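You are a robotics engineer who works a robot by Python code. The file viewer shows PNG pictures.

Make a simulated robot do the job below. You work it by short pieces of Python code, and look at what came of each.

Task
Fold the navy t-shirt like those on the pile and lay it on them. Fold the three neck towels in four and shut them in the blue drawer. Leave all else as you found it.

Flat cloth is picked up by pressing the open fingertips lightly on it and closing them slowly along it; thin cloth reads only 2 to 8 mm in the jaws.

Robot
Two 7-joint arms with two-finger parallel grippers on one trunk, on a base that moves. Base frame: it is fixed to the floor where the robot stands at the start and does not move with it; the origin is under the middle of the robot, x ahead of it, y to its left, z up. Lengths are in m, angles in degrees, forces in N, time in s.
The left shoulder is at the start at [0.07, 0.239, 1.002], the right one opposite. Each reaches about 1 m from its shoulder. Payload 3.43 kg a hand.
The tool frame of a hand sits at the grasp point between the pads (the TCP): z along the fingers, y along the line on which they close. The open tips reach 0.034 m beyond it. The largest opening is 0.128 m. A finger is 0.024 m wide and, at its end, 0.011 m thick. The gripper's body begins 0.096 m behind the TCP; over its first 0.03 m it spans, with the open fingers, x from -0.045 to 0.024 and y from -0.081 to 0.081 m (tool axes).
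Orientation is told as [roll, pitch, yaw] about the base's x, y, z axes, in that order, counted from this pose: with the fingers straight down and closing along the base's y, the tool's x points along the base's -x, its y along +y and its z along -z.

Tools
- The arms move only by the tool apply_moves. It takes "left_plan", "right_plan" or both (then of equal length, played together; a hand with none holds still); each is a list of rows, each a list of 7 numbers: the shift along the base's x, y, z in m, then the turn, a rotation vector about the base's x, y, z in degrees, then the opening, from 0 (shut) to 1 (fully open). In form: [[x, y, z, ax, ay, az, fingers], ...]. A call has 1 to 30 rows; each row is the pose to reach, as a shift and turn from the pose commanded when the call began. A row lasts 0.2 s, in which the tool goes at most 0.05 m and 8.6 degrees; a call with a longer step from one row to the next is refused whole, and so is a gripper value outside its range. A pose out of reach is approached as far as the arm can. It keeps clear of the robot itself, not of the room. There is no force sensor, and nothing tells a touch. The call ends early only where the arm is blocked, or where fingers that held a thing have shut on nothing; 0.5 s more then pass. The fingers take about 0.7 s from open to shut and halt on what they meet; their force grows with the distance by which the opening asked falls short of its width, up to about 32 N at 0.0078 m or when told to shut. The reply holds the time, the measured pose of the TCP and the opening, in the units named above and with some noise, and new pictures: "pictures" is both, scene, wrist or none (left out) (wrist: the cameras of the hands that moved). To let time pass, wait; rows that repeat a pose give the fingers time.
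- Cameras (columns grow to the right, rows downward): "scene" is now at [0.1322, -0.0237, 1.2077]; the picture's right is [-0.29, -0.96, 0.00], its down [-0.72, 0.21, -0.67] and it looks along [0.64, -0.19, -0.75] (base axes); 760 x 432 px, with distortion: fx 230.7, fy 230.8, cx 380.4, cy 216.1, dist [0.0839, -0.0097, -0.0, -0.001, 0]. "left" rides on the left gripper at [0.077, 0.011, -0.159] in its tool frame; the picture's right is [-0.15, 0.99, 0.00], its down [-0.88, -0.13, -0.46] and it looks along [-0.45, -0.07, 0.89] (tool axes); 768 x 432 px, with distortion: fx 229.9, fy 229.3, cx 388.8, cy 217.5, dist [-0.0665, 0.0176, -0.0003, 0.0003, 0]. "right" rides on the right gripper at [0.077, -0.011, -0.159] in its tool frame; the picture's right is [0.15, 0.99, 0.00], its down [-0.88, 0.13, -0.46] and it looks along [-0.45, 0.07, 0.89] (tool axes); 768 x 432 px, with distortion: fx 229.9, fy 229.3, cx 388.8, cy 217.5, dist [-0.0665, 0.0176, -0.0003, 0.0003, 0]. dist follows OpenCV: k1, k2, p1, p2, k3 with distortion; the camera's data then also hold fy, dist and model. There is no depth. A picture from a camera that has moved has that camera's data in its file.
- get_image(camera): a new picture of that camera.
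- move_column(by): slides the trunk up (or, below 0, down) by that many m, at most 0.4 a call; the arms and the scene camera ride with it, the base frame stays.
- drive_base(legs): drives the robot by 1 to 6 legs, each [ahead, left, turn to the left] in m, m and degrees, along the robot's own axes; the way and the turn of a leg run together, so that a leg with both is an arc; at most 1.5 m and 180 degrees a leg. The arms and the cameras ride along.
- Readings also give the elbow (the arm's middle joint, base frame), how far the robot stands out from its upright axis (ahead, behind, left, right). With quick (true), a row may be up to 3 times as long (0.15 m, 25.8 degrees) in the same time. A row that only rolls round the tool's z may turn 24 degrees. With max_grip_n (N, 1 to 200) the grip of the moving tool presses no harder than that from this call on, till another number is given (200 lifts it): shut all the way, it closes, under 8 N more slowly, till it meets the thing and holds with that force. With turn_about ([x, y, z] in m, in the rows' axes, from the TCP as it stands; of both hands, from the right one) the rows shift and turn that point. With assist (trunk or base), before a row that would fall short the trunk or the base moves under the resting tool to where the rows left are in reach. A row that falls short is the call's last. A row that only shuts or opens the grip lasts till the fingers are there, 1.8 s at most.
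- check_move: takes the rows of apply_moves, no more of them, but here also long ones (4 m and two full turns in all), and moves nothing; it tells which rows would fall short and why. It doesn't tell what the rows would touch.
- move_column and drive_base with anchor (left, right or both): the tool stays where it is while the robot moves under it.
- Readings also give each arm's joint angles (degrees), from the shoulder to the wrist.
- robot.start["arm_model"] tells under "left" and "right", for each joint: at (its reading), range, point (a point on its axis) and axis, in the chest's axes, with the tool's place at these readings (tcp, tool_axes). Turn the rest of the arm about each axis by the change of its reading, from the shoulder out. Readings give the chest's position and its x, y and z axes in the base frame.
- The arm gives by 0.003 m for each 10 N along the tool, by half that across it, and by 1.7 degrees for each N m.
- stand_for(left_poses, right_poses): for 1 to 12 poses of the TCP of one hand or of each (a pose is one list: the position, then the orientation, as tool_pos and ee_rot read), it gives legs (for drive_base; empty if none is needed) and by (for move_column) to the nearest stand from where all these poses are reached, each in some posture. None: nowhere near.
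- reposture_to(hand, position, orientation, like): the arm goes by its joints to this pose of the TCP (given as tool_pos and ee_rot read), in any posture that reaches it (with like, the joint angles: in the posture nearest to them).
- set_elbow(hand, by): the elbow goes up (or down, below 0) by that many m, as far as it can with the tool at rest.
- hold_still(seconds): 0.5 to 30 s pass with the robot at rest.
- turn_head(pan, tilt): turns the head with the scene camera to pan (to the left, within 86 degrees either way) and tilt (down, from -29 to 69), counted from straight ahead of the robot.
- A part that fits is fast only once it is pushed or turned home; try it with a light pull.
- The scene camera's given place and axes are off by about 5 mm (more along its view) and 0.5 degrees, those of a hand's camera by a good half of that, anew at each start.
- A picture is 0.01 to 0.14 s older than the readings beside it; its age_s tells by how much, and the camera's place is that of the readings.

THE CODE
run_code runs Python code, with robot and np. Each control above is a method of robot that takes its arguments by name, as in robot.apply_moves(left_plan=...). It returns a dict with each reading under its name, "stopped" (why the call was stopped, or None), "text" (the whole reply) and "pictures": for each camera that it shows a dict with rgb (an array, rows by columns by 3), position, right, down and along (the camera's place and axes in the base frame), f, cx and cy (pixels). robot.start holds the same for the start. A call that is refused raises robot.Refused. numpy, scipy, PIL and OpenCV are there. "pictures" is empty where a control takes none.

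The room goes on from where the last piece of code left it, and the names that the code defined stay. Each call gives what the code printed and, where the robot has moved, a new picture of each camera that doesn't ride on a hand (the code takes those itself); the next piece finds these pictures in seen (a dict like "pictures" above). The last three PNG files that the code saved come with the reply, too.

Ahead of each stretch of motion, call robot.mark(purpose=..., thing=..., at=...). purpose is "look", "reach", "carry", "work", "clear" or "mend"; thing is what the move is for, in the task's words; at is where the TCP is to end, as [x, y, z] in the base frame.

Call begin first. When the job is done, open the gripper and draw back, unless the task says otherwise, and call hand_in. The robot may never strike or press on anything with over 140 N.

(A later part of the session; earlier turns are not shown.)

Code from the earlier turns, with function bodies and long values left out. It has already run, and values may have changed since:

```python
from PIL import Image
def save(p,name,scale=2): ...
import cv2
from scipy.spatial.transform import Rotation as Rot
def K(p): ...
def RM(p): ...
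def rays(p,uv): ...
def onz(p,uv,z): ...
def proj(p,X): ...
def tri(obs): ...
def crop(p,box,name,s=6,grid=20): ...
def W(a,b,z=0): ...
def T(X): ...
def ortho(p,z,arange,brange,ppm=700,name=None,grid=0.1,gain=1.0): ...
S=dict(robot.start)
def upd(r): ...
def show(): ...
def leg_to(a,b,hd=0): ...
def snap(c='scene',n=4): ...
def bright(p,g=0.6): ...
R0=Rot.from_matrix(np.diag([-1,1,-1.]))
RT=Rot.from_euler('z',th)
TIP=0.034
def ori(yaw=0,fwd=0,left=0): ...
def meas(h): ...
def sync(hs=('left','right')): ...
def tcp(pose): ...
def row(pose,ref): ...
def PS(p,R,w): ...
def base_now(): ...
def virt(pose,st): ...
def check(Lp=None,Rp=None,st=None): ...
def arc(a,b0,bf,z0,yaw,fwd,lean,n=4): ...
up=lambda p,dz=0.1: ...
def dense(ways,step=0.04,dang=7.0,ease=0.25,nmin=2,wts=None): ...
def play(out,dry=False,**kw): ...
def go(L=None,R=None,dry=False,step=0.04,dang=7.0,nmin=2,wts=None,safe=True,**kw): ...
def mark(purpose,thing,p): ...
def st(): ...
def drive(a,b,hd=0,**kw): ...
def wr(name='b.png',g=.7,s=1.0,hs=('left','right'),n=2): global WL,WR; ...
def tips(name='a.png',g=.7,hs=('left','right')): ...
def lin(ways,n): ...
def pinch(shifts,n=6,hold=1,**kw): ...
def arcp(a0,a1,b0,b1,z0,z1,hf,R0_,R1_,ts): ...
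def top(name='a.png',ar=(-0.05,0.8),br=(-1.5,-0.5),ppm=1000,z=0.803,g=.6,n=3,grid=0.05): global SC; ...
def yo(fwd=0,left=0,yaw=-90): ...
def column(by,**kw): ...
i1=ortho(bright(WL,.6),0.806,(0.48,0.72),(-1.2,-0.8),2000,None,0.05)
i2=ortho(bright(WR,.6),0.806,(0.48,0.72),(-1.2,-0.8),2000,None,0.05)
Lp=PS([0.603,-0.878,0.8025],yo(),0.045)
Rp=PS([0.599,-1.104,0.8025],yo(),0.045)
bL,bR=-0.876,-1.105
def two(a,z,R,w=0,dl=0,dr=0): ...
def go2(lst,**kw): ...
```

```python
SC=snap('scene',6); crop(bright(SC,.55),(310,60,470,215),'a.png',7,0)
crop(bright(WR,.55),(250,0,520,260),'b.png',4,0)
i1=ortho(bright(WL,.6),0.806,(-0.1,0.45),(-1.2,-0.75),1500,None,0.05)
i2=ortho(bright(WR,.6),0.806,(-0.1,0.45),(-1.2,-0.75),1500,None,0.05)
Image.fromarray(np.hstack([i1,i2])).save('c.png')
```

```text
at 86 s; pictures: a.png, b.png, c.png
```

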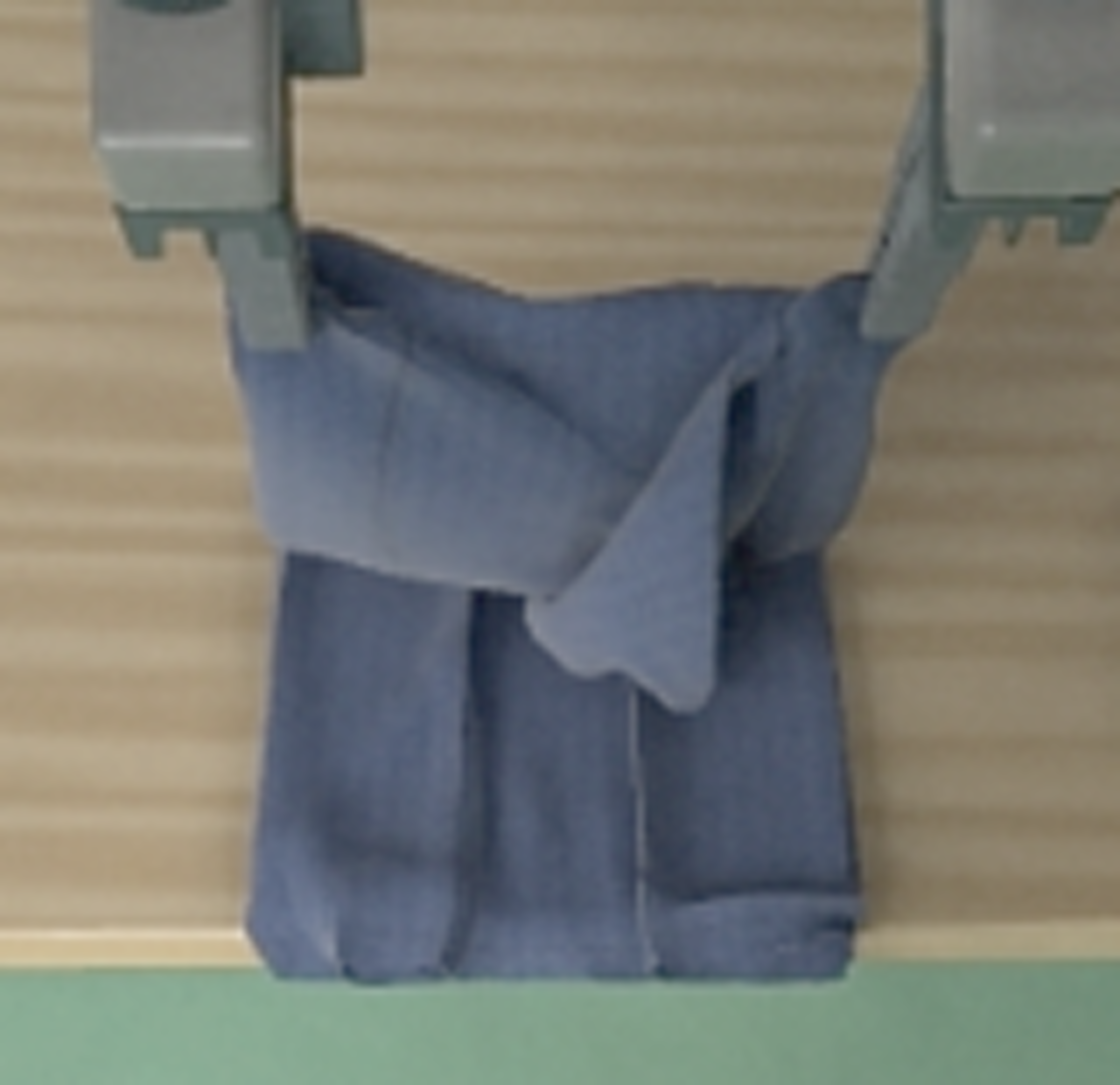

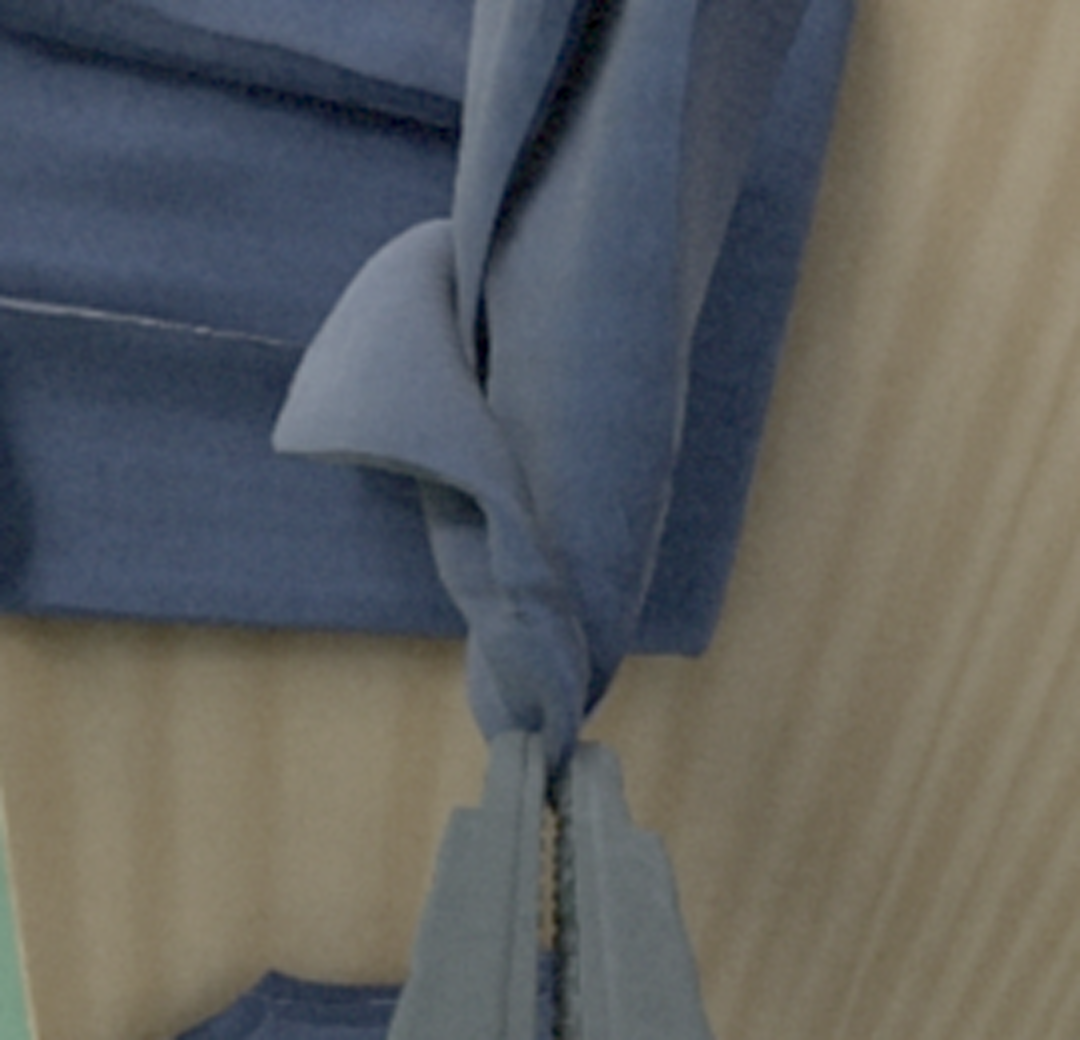

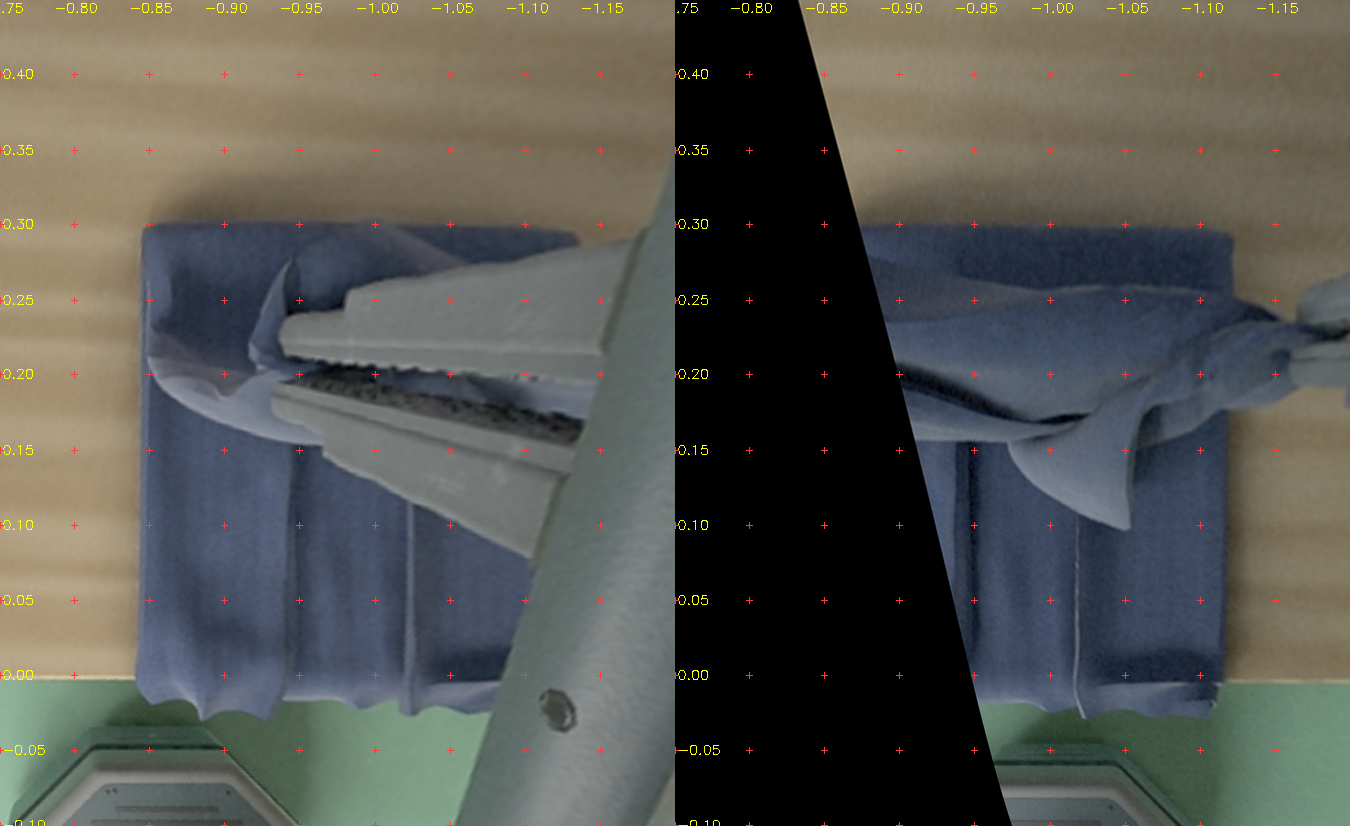

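```python
bL,bR=-0.868,-1.101
seq=[two(0.085,0.945,yo(35)),two(0.04,0.88,yo(50)),two(0.022,0.832,yo(62))]
go2(seq,dry=True)
mark('work','navy t-shirt',seq[-1][0])
go2(seq,step=0.03); st(); wr()
SC=snap('scene',4); crop(bright(SC,.55),(310,90,470,235),'a.png',7,0)
```

```text
7 rows: right hand would fall short: row 5, 6, 7 (row 5: joint 3, 5 at its end (1 is at the shoulder); short by 0.006 m and 1.0 degrees; another posture of the arm reaches the last pose; with assist the robot looks for a place from which the rows are in reach)
Traceback (most recent call last):
  File "code34", line 6, in <module>
    go2(seq,step=0.03); st(); wr()
    ~~~^^^^^^^^^^^^^^^
  File "code32", line 4, in go2
    def go2(lst,**kw): return go([x[0] for x in lst],[x[1] for x in lst],**kw)
                              ~~^^^^^^^^^^^^^^^^^^^^^^^^^^^^^^^^^^^^^^^^^^^^^^
  File "code10", line 50, in go
    if 'every row is in reach' not in c['text']: raise RuntimeError('%d rows: '%N+c['text'])
                                                 ^^^^^^^^^^^^^^^^^^^^^^^^^^^^^^^^^^^^^^^^^^^
RuntimeError: 8 rows: right hand would fall short: row 6, 7, 8 (row 6: joint 3, 5 at its end (1 is at the shoulder); short by 0.006 m and 1.0 degrees; another posture of the arm reaches the last pose; with assist the robot looks for a place from which the rows are in reach)
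at 86 s; pictures: scene
```

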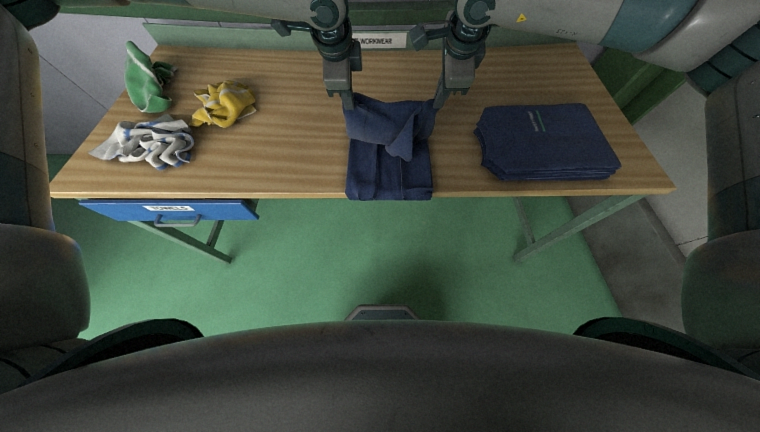

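```python
from scipy.optimize import least_squares
AM=robot.start['arm_model']
def chestT(st=None):
    if st is None:
        p=T(np.array(S['chest position'])); R=RT.inv().as_matrix()@np.array(S['chest axes']).T
    else:
        R=Rot.from_euler('z',st[2],degrees=True).as_matrix(); p=np.array([st[0],st[1],st[3]])+R@[0.004,0,0]
    return p,R
def _rod(ax,a):
    x,y,z=ax; Kk=np.array([[0,-z,y],[z,0,-x],[-y,x,0]]); return np.eye(3)+np.sin(a)*Kk+(1-np.cos(a))*Kk@Kk
_AX={h:[np.array(a)/np.linalg.norm(a) for a in AM[h]['axis']] for h in AM}; _PT={h:np.array(AM[h]['point']) for h in AM}
def fk(h,q,st=None):
    m=AM[h]; R=np.eye(3); t=np.zeros(3); pts=[]
    for i in range(7):
        pts.append(R@_PT[h][i]+t)
        Ri=_rod(_AX[h][i],np.radians(q[i]-m['at'][i])); ti=_PT[h][i]-Ri@_PT[h][i]
        t=R@ti+t; R=R@Ri
    cp,cR=chestT(st)
    Rt=cR@R@np.array(m['tool_axes']).T; p=cR@(R@np.array(m['tcp'])+t)+cp
    return p+Rt[:,2]*TIP,Rt,np.array(pts)@cR.T+cp
def ik(h,pose,q0,st=None,elz=None,reg=0.0003):
    lo,hi=np.array(AM[h]['range']).T; Rd=pose[1].as_matrix(); q0=np.clip(np.array(q0,float),lo+.1,hi-.1)
    def f(q):
        p,R,pts=fk(h,q,st)
        e=np.r_[(p-pose[0])*10,Rot.from_matrix(R@Rd.T).as_rotvec()*2,(q-q0)*reg]
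        return np.r_[e,(pts[3][2]-elz)*1.0] if elz is not None else e
    s=least_squares(f,q0,bounds=(lo,hi),x_scale=30,max_nfev=60)
    return s.x,np.linalg.norm(s.fun[:6]),fk(h,s.x,st)[2][3]
for h in('left','right'): print(fk(h,S[h+'_joint angles'])[0],meas(h)[0])
qR=np.array(S['right_joint angles']); qL=np.array(S['left_joint angles'])
qRf=qR+[0,0,0,0,180,-2*qR[5],180]
for name,h,q0,pose in [('R lean62','right',qR,seq[-1][1]),('R flat camleft','right',qR,PS([-0.005,-1.085,0.80],yo(85),0)),('R flat flipped camout','right',qRf-[0,0,0,0,0,0,180],PS([-0.005,-1.085,0.80],yo(85,0,90),0)),('L flat','left',qL,PS([-0.005,-0.885,0.80],yo(85),0))]:
    for ez in (1.2,1.1,1.0,0.9):
        q,e,el=ik(h,pose,q0,None,ez); print(name,ez,q.round(0),round(e,3),el)
for ln in (40,45,50):
    go2([two(0.085,0.945,yo(30)),two(0.04,0.88,yo(ln-5)),two(0.022,0.83,yo(ln))],dry=True)
```

```text
[ 0.1351 -0.8761  1.005 ] [ 0.1379 -0.8757  1.0013]
[ 0.1343 -1.103   1.0022] [ 0.1371 -1.1033  1.    ]
R lean62 1.2 [  92.    8. -147.  133. -164.  103.   61.] 0.231 [-0.0333 -1.2429  1.205 ]
R lean62 1.1 [  91.    8. -147.  133. -164.  104.   61.] 0.232 [-0.0333 -1.2413  1.2022]
R lean62 1.0 [  91.    8. -147.  132. -164.  105.   61.] 0.234 [-0.0332 -1.2398  1.1995]
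R lean62 0.9 [  90.    8. -147.  132. -164.  105.   61.] 0.237 [-0.0332 -1.2383  1.1967]
R flat camleft 1.2 [  82.    1. -147.  124. -164.  115.   65.] 0.746 [-0.0396 -1.1907  1.1347]
R flat camleft 1.1 [  82.    1. -147.  124. -164.  115.   65.] 0.746 [-0.0398 -1.1905  1.1338]
R flat camleft 1.0 [  82.    1. -147.  124. -164.  115.   65.] 0.746 [-0.04   -1.1902  1.1328]
R flat camleft 0.9 [  82.    1. -147.  123. -164.  115.   65.] 0.746 [-0.0402 -1.19    1.1318]
R flat flipped camout 1.2 [  58.   24. -134.  119.  -40. -115.   30.] 0.049 [-0.1304 -1.3506  0.9917]
R flat flipped camout 1.1 [  57.   24. -133.  119.  -41. -115.   29.] 0.026 [-0.1347 -1.3518  0.9864]
R flat flipped camout 1.0 [  56.   24. -131.  119.  -41. -115.   28.] 0.004 [-0.1389 -1.3528  0.9814]
R flat flipped camout 0.9 [ 32.  34. -99. 119. -57. -93.   9.] 0.0 [-0.2685 -1.4139  0.9026]
L flat 1.2 [  55.   19. -128.  116.  -39. -115.   25.] 0.054 [-0.1315 -0.6048  0.9683]
L flat 1.1 [  54.   19. -127.  116.  -40. -115.   24.] 0.031 [-0.1359 -0.604   0.963 ]
L flat 1.0 [  53.   19. -126.  116.  -41. -115.   24.] 0.01 [-0.14   -0.6035  0.9582]
L flat 0.9 [  39.   26. -107.  116.  -53. -102.   10.] 0.0 [-0.2181 -0.561   0.9029]
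6 rows: every row is in reach
6 rows: every row is in reach
7 rows: right hand would fall short: row 7 (row 7: joint 3, 5 at its end (1 is at the shoulder); short by 0.008 m and 1.0 degrees; another posture of the arm reaches the last pose; with assist the robot looks for a place from which the rows are in reach)
at 86 s; pictures: scene
```

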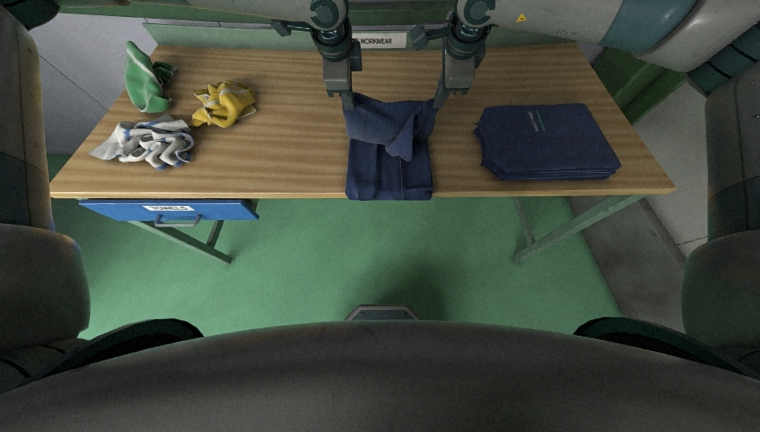

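```python
seq=[two(0.085,0.945,yo(30)),two(0.04,0.88,yo(39)),two(0.022,0.828,yo(44))]
mark('work','navy t-shirt',seq[-1][0])
go2(seq,step=0.03); st(); wr()
SC=snap('scene',4); crop(bright(SC,.55),(310,90,470,235),'a.png',7,0)
```

```text
left tip [ 0.0216 -0.8678  0.8281] cmd-meas mm [ 0.4 -0.2 -0.1] dir [ 0.69 -0.   -0.72] w 0.0041 j [82.6, 23.9, -120.9, 131.9, 21.9, -92.0, 31.4]
right tip [ 0.0226 -1.1005  0.8276] cmd-meas mm [-0.6 -0.5  0.4] dir [ 0.69  0.   -0.72] w 0.0037 j [73.5, 35.7, -110.8, 134.5, -163.8, 91.6, 18.0]
base [-0.53  -0.958 -0.3    1.22 ] t 88.1 stopped None
at 88 s; pictures: scene, b.png, a.png
```

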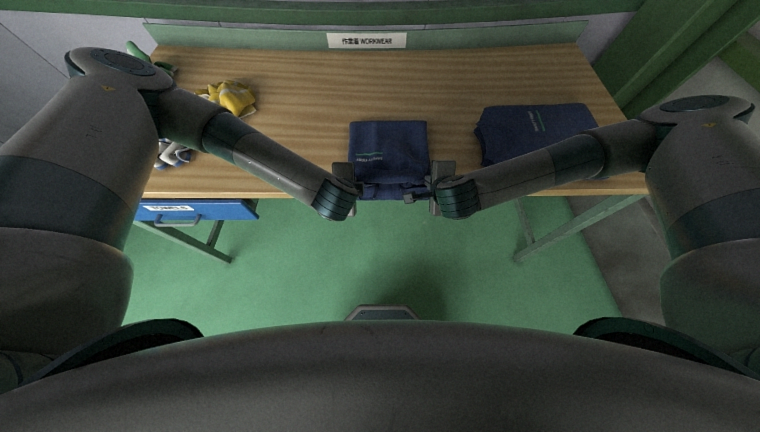

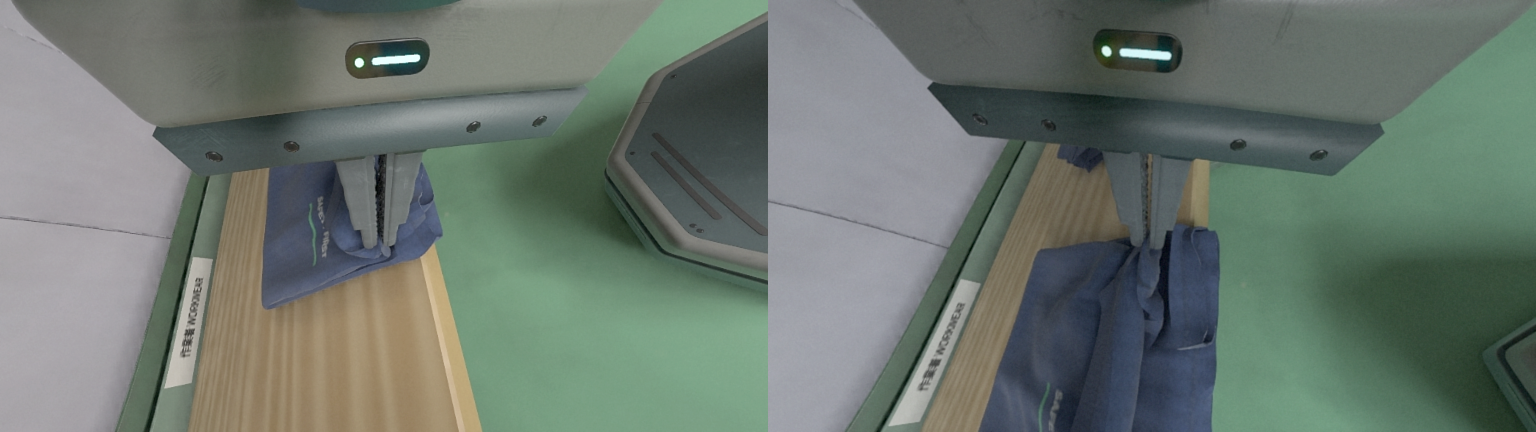

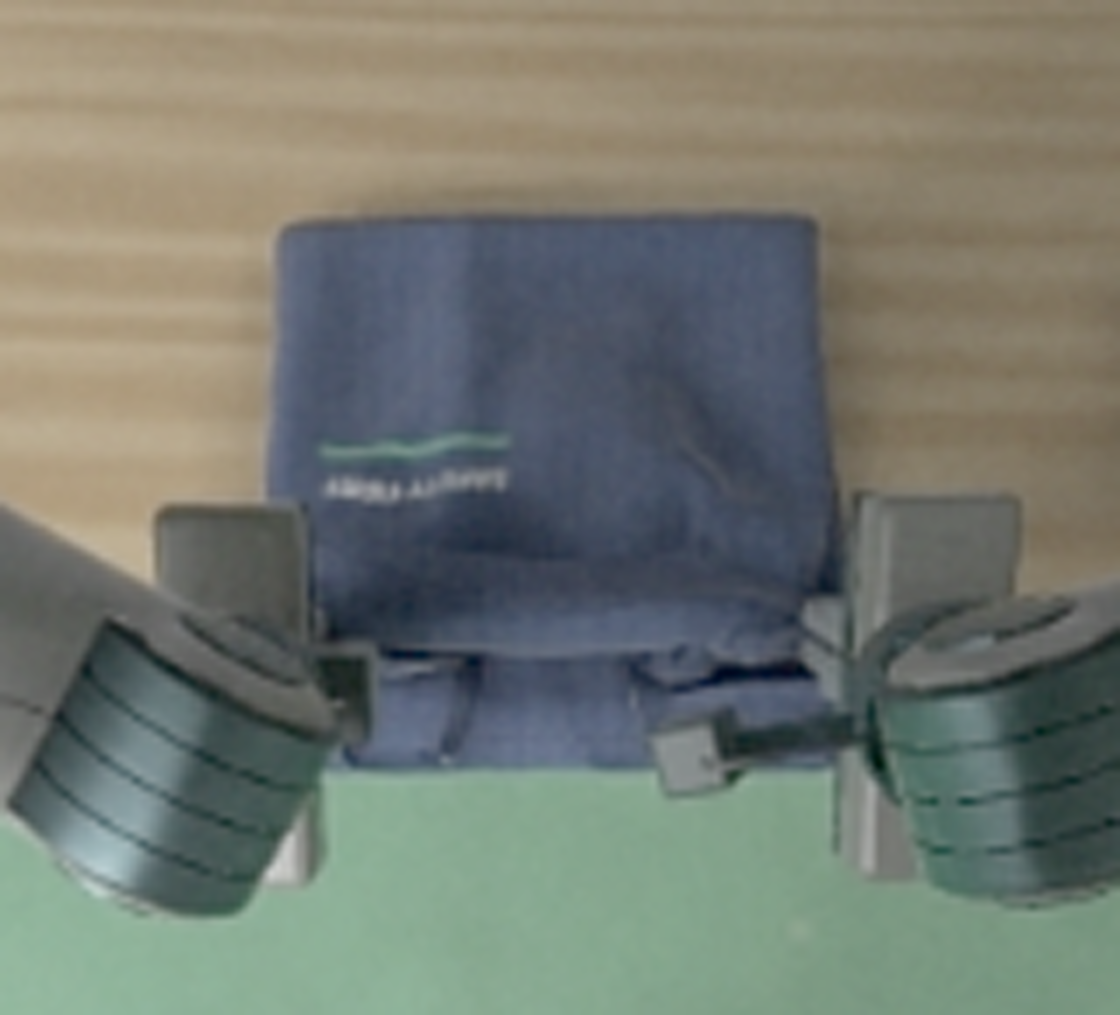

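```python
def wcrop(p,box,name,s=4,g=.55):
    x0,y0,x1,y1=box
    im=cv2.resize(np.ascontiguousarray(bright(p,g)['rgb'][::-1,::-1][y0:y1,x0:x1]),None,fx=s,fy=s,interpolation=cv2.INTER_CUBIC)
    if name: Image.fromarray(im).save(name)
    return im
WL=snap('left',6);WR=snap('right',6)
wcrop(WL,(240,140,480,330),'a.png',5);wcrop(WR,(200,180,480,432),'b.png',4);
```

```text
at 88 s; pictures: a.png, b.png
```

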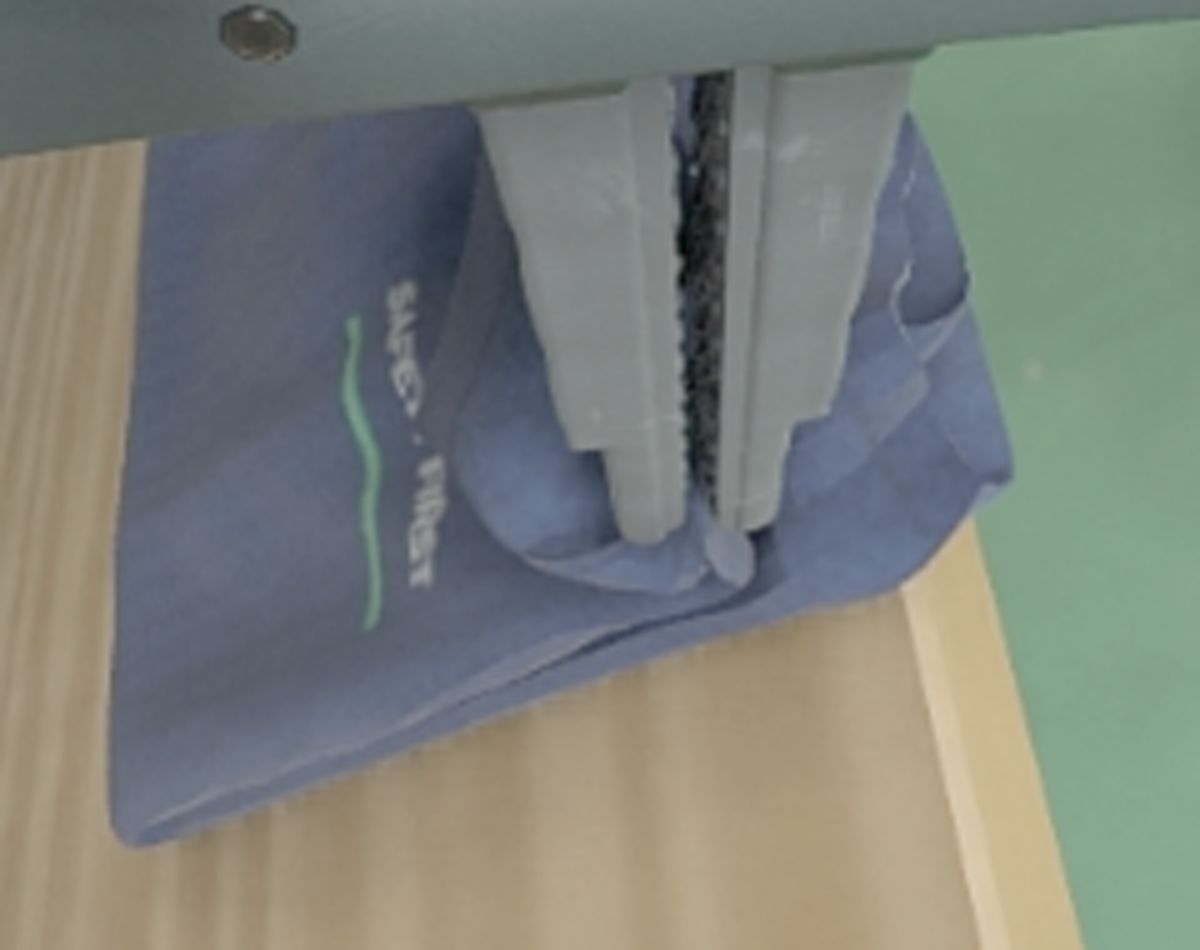

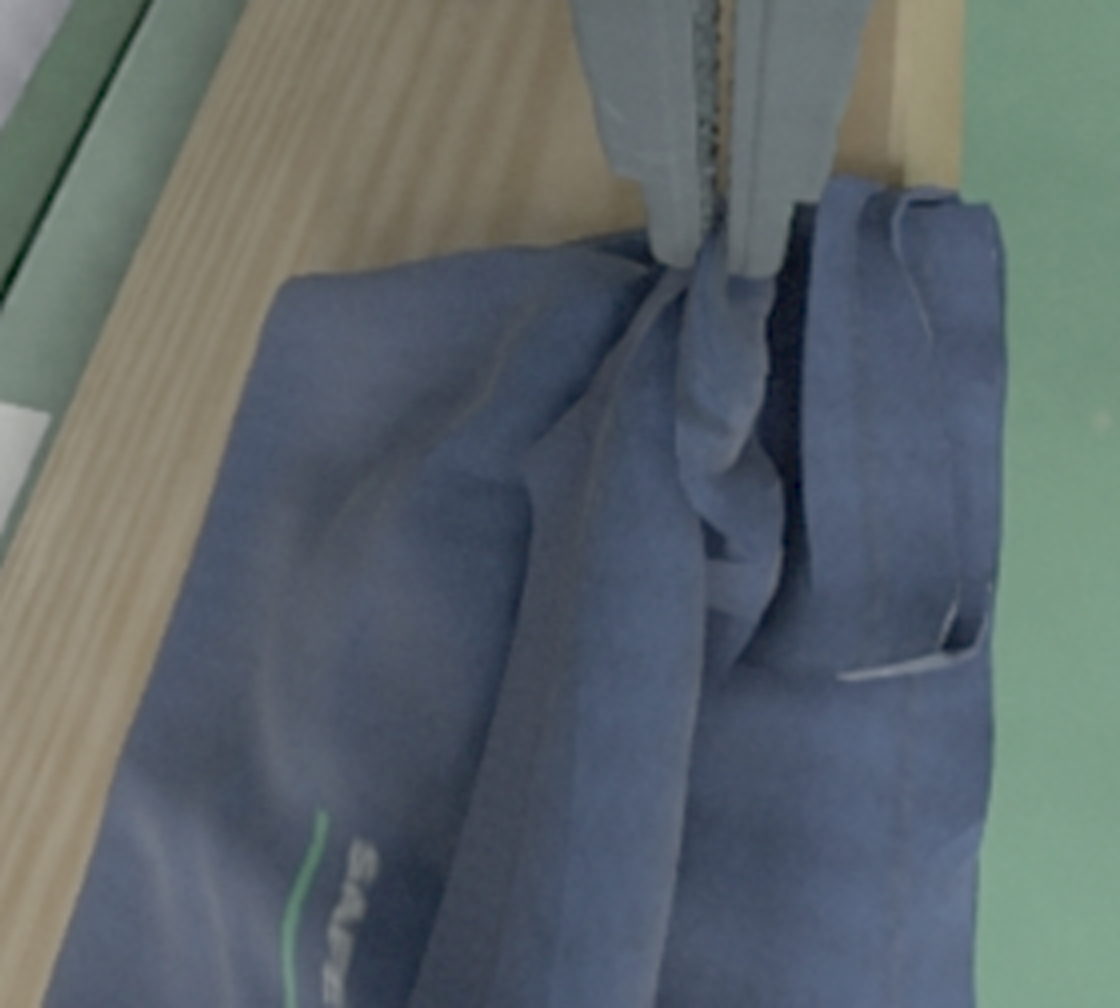

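```python
seq=[two(0.026,0.830,yo(28),0.03,-0.004,0.004),two(0.01,0.825,yo(12),0.034,-0.012,0.012),two(-0.055,0.818,yo(6),0.034,-0.014,0.014),two(-0.085,0.84,yo(6),0.034,-0.01,0.01)]
r=go2(seq,dry=True)
mark('clear','navy t-shirt',seq[-1][0])
go2(seq,wts=[1.3,1.2,2.5,1.2]); st(); wr()
SC=snap('scene',4); crop(bright(SC,.55),(310,90,470,235),'a.png',7,0)
```

```text
8 rows: every row is in reach
left tip [-0.0838 -0.8779  0.8393] cmd-meas mm [-1.2 -0.1  0.7] dir [ 0.11  0.   -0.99] w 0.034 j [90.5, 25.9, -111.3, 129.6, 70.1, -75.4, 17.4]
right tip [-0.084  -1.0911  0.8394] cmd-meas mm [-1.   0.1  0.6] dir [ 0.11  0.   -0.99] w 0.0338 j [82.4, 35.8, -102.2, 132.6, -112.3, 83.0, 9.3]
base [-0.53  -0.958 -0.3    1.22 ] t 91.2 stopped None
at 92 s; pictures: scene, b.png, a.png
```

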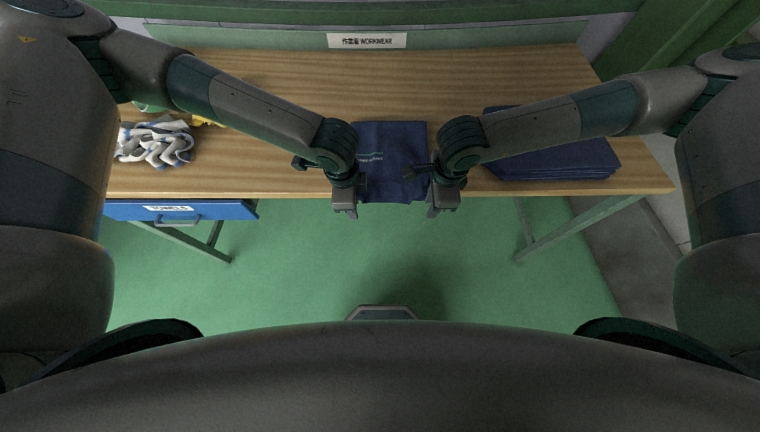

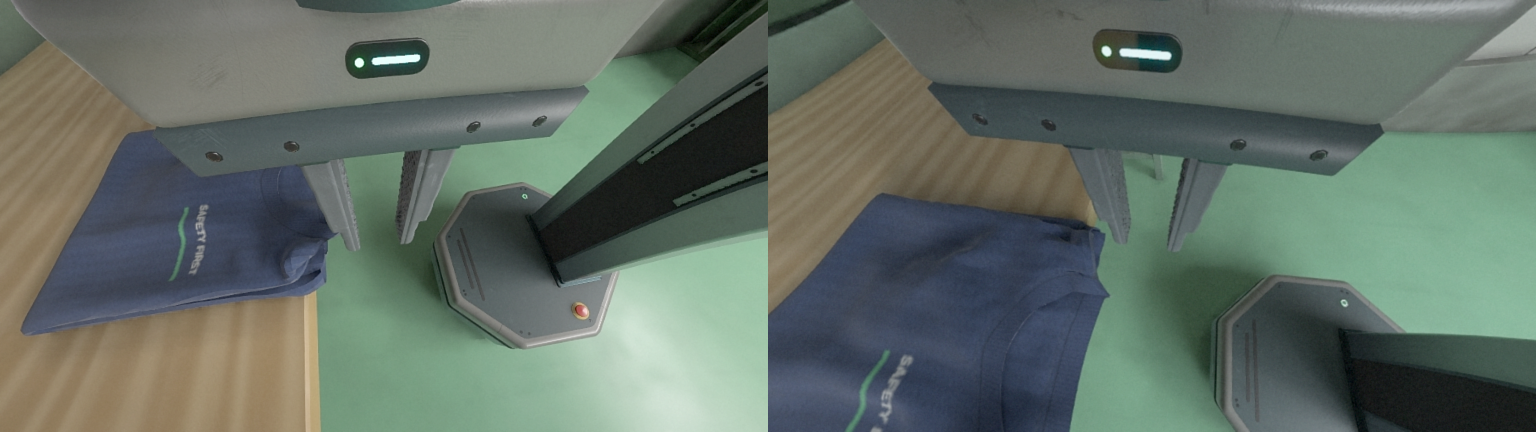

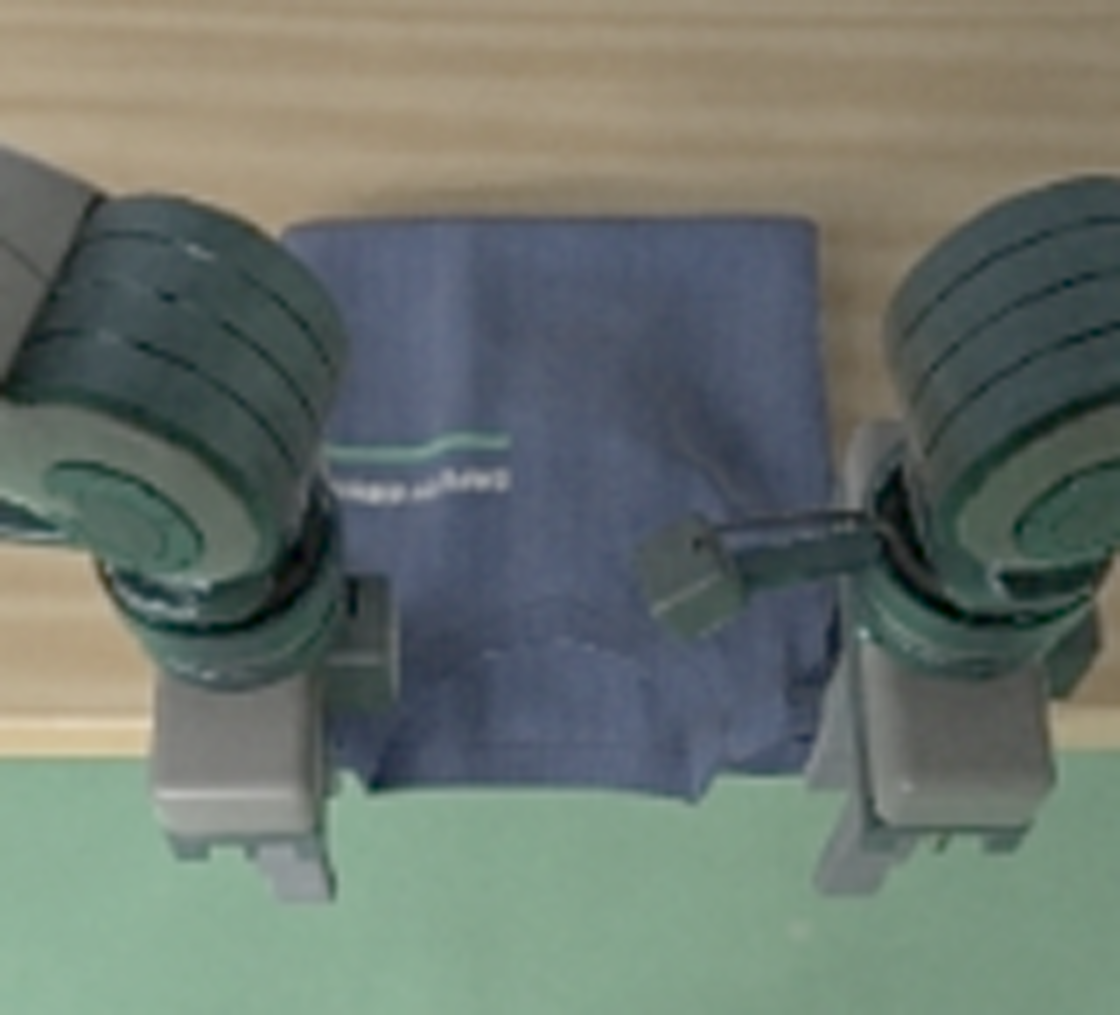

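```python
WL=snap('left',6);WR=snap('right',6)
a=wcrop(WL,(200,150,400,330),None,4);b=wcrop(WR,(200,170,400,350),None,4); Image.fromarray(np.hstack([a,b])).save('a.png')
i1=ortho(bright(WL,.55),0.812,(-0.1,0.35),(-1.2,-0.78),1700,None,0.05)
i2=ortho(bright(WR,.55),0.812,(-0.1,0.35),(-1.2,-0.78),1700,None,0.05)
Image.fromarray(np.hstack([i1,i2])).save('c.png')
```

```text
at 92 s; pictures: a.png, c.png
```

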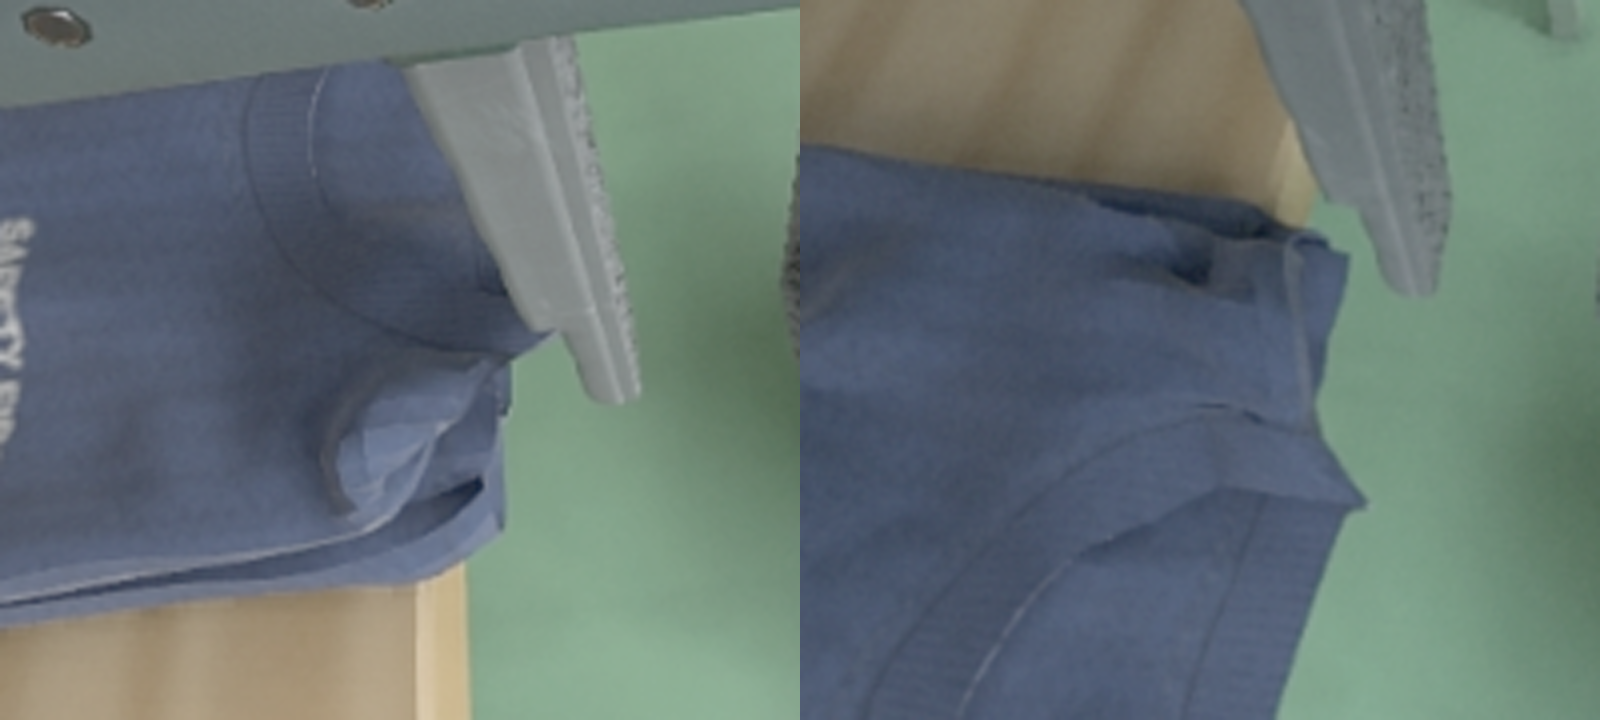

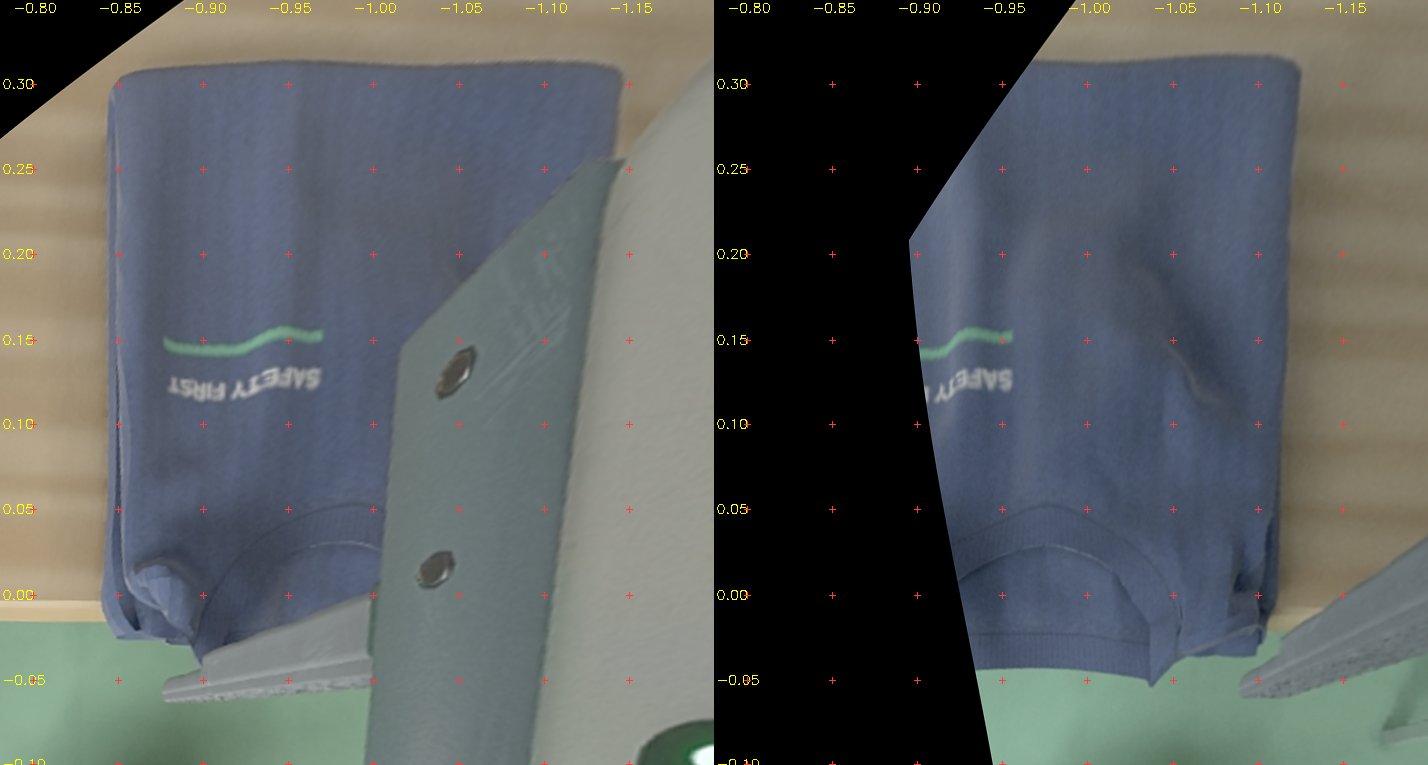

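```python
qR=np.array(S['right_joint angles']); qL=np.array(S['left_joint angles'])
def oL(fwd,hd=0): return Rot.from_euler('z',hd,degrees=True)*ori(-90,fwd)
def oR(fwd,hd=0): return Rot.from_euler('z',hd,degrees=True)*ori(90,fwd)
def chain(h,poses,q0,st=None,pr=True):
    q=np.array(q0,float); out=[]
    for p in poses:
        q,e,el=ik(h,p,q,st); out.append(q)
        if pr: print(h[0],p[0],q.round(0),round(e,3),el.round(2))
    return out
for pose in [PS([-0.10,-1.10,0.84],oR(80),0.07),PS([-0.12,-1.12,0.88],oR(60),0.07)]:
    q1,e,el=ik('right',pose,[45,28,-115,119,-45,-105,20]); print(q1.round(0),e,el)
    for t in np.linspace(0,1,7):
        p,R,pts=fk('right',qR+(q1-qR)*t); print('  ',round(t,2),p.round(3),R[:,2].round(2),pts[5].round(2))
print('pick')
chain('right',[PS([-0.07,-1.066,0.80],oR(85),0),PS([-0.008,-1.066,0.80],oR(85),0),PS([0.05,-1.066,0.95],oR(55),0),PS([0.25,-1.066,1.2],oR(25),0)],[45,28,-115,119,-45,-105,20]);
for stn in [(-0.35,-1.05,-35,1.30),(-0.33,-1.0,-50,1.30)]:
    print(stn)
    seqp=[(-1.60,1.16,15),(-1.48,1.0,30),(-1.324,0.865,45),(-1.25,0.88,45)]
    chain('left',[PS([0.257,b,z],oL(f,-90),0) for b,z,f in seqp],[90,25,-100,100,70,-80,0],stn)
    chain('right',[PS([0.087,b,z],oR(f,-90),0) for b,z,f in seqp],[90,25,-100,100,70,-80,0],stn)
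```

```text
[  40.   33. -119.  135.  -58. -115.    6.] 9.46112469559958e-05 [-0.2311 -1.4081  0.9235]
   0.0 [-0.086 -1.09   0.842] [ 0.11  0.   -0.99] [-0.12 -1.09  1.11]
   0.17 [-0.211 -0.959  0.831] [-0.26  0.49 -0.84] [-0.14 -1.09  1.06]
   0.33 [-0.273 -0.863  0.903] [-0.36  0.85 -0.39] [-0.17 -1.09  1.01]
   0.5 [-0.24  -0.824  0.981] [-0.09  0.99  0.06] [-0.22 -1.09  0.97]
   0.67 [-0.15  -0.857  0.994] [0.41 0.88 0.23] [-0.26 -1.09  0.93]
   0.83 [-0.083 -0.957  0.93 ] [0.85 0.52 0.09] [-0.31 -1.1   0.9 ]
   1.0 [-0.1  -1.1   0.84] [ 0.98 -0.   -0.17] [-0.37 -1.1   0.89]
[  27.   33.  -98.  144.  -50. -114.  -11.] 0.47963054375486064 [-0.2917 -1.4076  0.8851]
   0.0 [-0.086 -1.09   0.842] [ 0.11  0.   -0.99] [-0.12 -1.09  1.11]
   0.17 [-0.224 -0.946  0.848] [-0.28  0.53 -0.8 ] [-0.15 -1.09  1.06]
   0.33 [-0.287 -0.848  0.951] [-0.38  0.88 -0.28] [-0.18 -1.09  1.03]
   0.5 [-0.24  -0.821  1.053] [-0.05  0.98  0.21] [-0.23 -1.08  1.  ]
   0.67 [-0.135 -0.868  1.066] [0.5  0.8  0.34] [-0.27 -1.08  0.97]
   0.83 [-0.068 -0.974  0.976] [0.91 0.4  0.07] [-0.31 -1.08  0.96]
   1.0 [-0.11  -1.108  0.852] [ 0.93 -0.09 -0.36] [-0.36 -1.08  0.95]
pick
r [-0.07  -1.066  0.8  ] [  41.   27. -121.  122.  -56. -114.   13.] 0.0 [-0.21 -1.37  0.91]
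r [-0.008 -1.066  0.8  ] [  46.   28. -117.  118.  -50. -107.   17.] 0.0 [-0.19 -1.37  0.94]
r [ 0.05  -1.066  0.95 ] [  67.   32.  -88.  139.   13. -107.    2.] 0.0 [-0.11 -1.4   1.07]
r [ 0.25  -1.066  1.2  ] [  93.   15.  -56.   75.   61. -109.  -42.] 0.0 [-0.04 -1.29  1.26]
(-0.35, -1.05, -35, 1.3)
l [ 0.257 -1.6    1.16 ] [  98.  -14.  -80.   17.   90.  -86. -113.] 0.006 [ 0.1  -1.24  1.36]
l [ 0.257 -1.48   1.   ] [ 76.  23. -78.  84.  74. -65. -86.] 0.0 [ 0.25 -1.01  1.21]
l [ 0.257 -1.324  0.865] [ 54.  47. -77. 102.  64. -36. -91.] 0.0 [ 0.22 -0.8   1.12]
l [ 0.257 -1.25   0.88 ] [ 52.  57. -77. 110.  68. -34. -94.] 0.0 [ 0.21 -0.73  1.15]
r [ 0.087 -1.6    1.16 ] [ 104.   30.  -94.   92.   89. -100.   25.] 0.0 [-0.23 -1.65  1.4 ]
r [ 0.087 -1.48   1.   ] [  92.   15. -104.  105.   72. -101.   55.] 0.0 [-0.13 -1.59  1.31]
r [ 0.087 -1.324  0.865] [  77.  -12. -116.   90.   63. -111.   73.] 0.0 [-0.04 -1.42  1.19]
r [ 0.087 -1.25   0.88 ] [  75.  -20. -114.   86.   66. -115.   75.] 0.0 [-0.02 -1.36  1.19]
(-0.33, -1.0, -50, 1.3)
l [ 0.257 -1.6    1.16 ] [ 97.   9. -83.  44.  90. -86. -95.] 0.001 [ 0.2  -1.2   1.36]
l [ 0.257 -1.48   1.   ] [ 77.  39. -81.  94.  73. -63. -74.] 0.0 [ 0.31 -1.01  1.23]
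l [ 0.257 -1.324  0.865] [ 50.  61. -79. 111.  48. -32. -68.] 0.0 [ 0.29 -0.81  1.16]
l [ 0.257 -1.25   0.88 ] [ 48.  71. -79. 118.  48. -28. -68.] 0.0 [ 0.28 -0.74  1.19]
r [ 0.087 -1.6    1.16 ] [102.  13. -92.  74.  86. -97.  10.] 0.0 [-0.25 -1.57  1.39]
r [ 0.087 -1.48   1.   ] [  91.    3. -102.   94.   68.  -98.   41.] 0.0 [-0.19 -1.53  1.3 ]
r [ 0.087 -1.324  0.865] [  76.  -20. -117.   85.   56. -107.   61.] 0.0 [-0.09 -1.39  1.19]
r [ 0.087 -1.25   0.88 ] [  70.  -23. -110.   87.   52. -115.   62.] 0.117 [-0.09 -1.36  1.16]
at 92 s; pictures: none, as the robot has not moved
```

```python
mark('reach','navy t-shirt',PS([-0.075,-0.895,0.80],oL(86),0.07))
drive(-0.62,-0.975,0)
Lw=[PS([-0.12,-0.85,0.82],oL(45),0.06),PS([-0.075,-0.84,0.80],oL(86),0.07)]
Rw=[PS([-0.17,-1.18,0.90],ori(-70,5,12),0.06),PS([-0.16,-1.22,0.96],ori(-45,5,35),0.07)]
go(Lw,Rw,dry=True)
go(Lw,Rw,dang=8); st()
tg=PS([-0.11,-1.16,0.93],oR(85,15),0.07)
q1,e,el=ik('right',tg,[45,28,-115,119,-45,-105,20]); print(q1.round(0),e,el)
qR=np.array(S['right_joint angles'])
for t in np.linspace(0,1,7):
    p,R,pts=fk('right',qR+(q1-qR)*t); print('  ',round(t,2),p.round(3),R[:,2].round(2),pts[5].round(2))
```

```text
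12 rows: every row is in reach
left tip [-0.0753 -0.8399  0.7996] cmd-meas mm [ 0.3 -0.1  0.4] dir [ 1.   -0.   -0.07] w 0.069 j [56.0, 27.1, -128.6, 117.1, -43.2, -110.3, 27.6]
right tip [-0.1596 -1.2212  0.9602] cmd-meas mm [-0.4  1.2 -0.2] dir [ 0.09  0.57 -0.81] w 0.0707 j [86.3, 76.1, -92.6, 128.5, -75.1, 55.2, -89.0]
base [-0.621 -0.976  0.4    1.22 ] t 97.6 stopped None
[  60.   54. -122.  142.  -53.  -86.   15.] 0.0001765342717986515 [-0.3178 -1.5435  1.0685]
   0.0 [-0.162 -1.221  0.962] [ 0.09  0.57 -0.81] [-0.19 -1.38  1.18]
   0.17 [-0.156 -1.13   0.97 ] [ 0.15  0.79 -0.59] [-0.2  -1.34  1.13]
   0.33 [-0.145 -1.071  0.988] [ 0.27  0.9  -0.34] [-0.22 -1.31  1.08]
   0.5 [-0.127 -1.049  1.002] [ 0.44  0.89 -0.13] [-0.25 -1.29  1.04]
   0.67 [-0.107 -1.061  0.997] [ 0.65  0.76 -0.02] [-0.28 -1.26  1.  ]
   0.83 [-0.098 -1.1    0.971] [ 0.84  0.54 -0.01] [-0.33 -1.25  0.97]
   1.0 [-0.11 -1.16  0.93] [ 0.96  0.26 -0.09] [-0.37 -1.23  0.95]
at 98 s; pictures: scene
```

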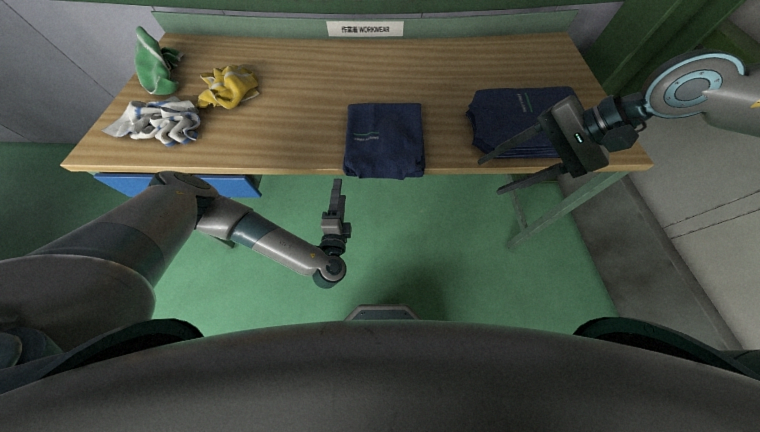

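```python
def repost(h,pose,like):
    r=upd(robot.reposture_to(hand=h,position=[float(x) for x in W(*tcp(pose))],orientation=[float(x) for x in (RT*pose[1]*R0.inv()).as_euler('xyz',degrees=True)],like=[float(x) for x in like]))
    sync([h]); 
    if r['stopped']: print(r['text'])
    return r
mark('reach','navy t-shirt',tg)
repost('right',tg,q1); st()
Lp=PS([-0.072,-0.893,0.795],oL(86),0.07); Rp=PS([-0.072,-1.070,0.795],oR(86),0.07)
mark('reach','navy t-shirt',Rp)
go([Lp],[Rp]); st(); wr()
```

```text
left tip [-0.0754 -0.8397  0.7993] cmd-meas mm [ 0.4 -0.3  0.7] dir [ 1.   -0.   -0.07] w 0.069 j [56.0, 27.1, -128.6, 117.1, -43.2, -110.3, 27.6]
right tip [-0.1098 -1.1599  0.9297] cmd-meas mm [0. 0. 0.] dir [ 0.96  0.26 -0.09] w 0.0707 j [56.1, 55.1, -117.1, 142.6, -53.2, -84.0, 12.6]
base [-0.621 -0.976  0.4    1.22 ] t 101.9 stopped None
left tip [-0.0718 -0.8923  0.7946] cmd-meas mm [-0.2 -0.7  0.4] dir [ 1.   -0.   -0.07] w 0.069 j [45.9, 24.9, -114.3, 113.0, -48.0, -103.8, 17.2]
right tip [-0.0727 -1.0698  0.7949] cmd-meas mm [ 0.7 -0.2  0.1] dir [ 1.    0.   -0.07] w 0.0707 j [40.9, 28.2, -108.0, 113.7, -52.3, -99.6, 13.8]
base [-0.621 -0.976  0.4    1.221] t 103.5 stopped None
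at 104 s; pictures: scene, b.png
```

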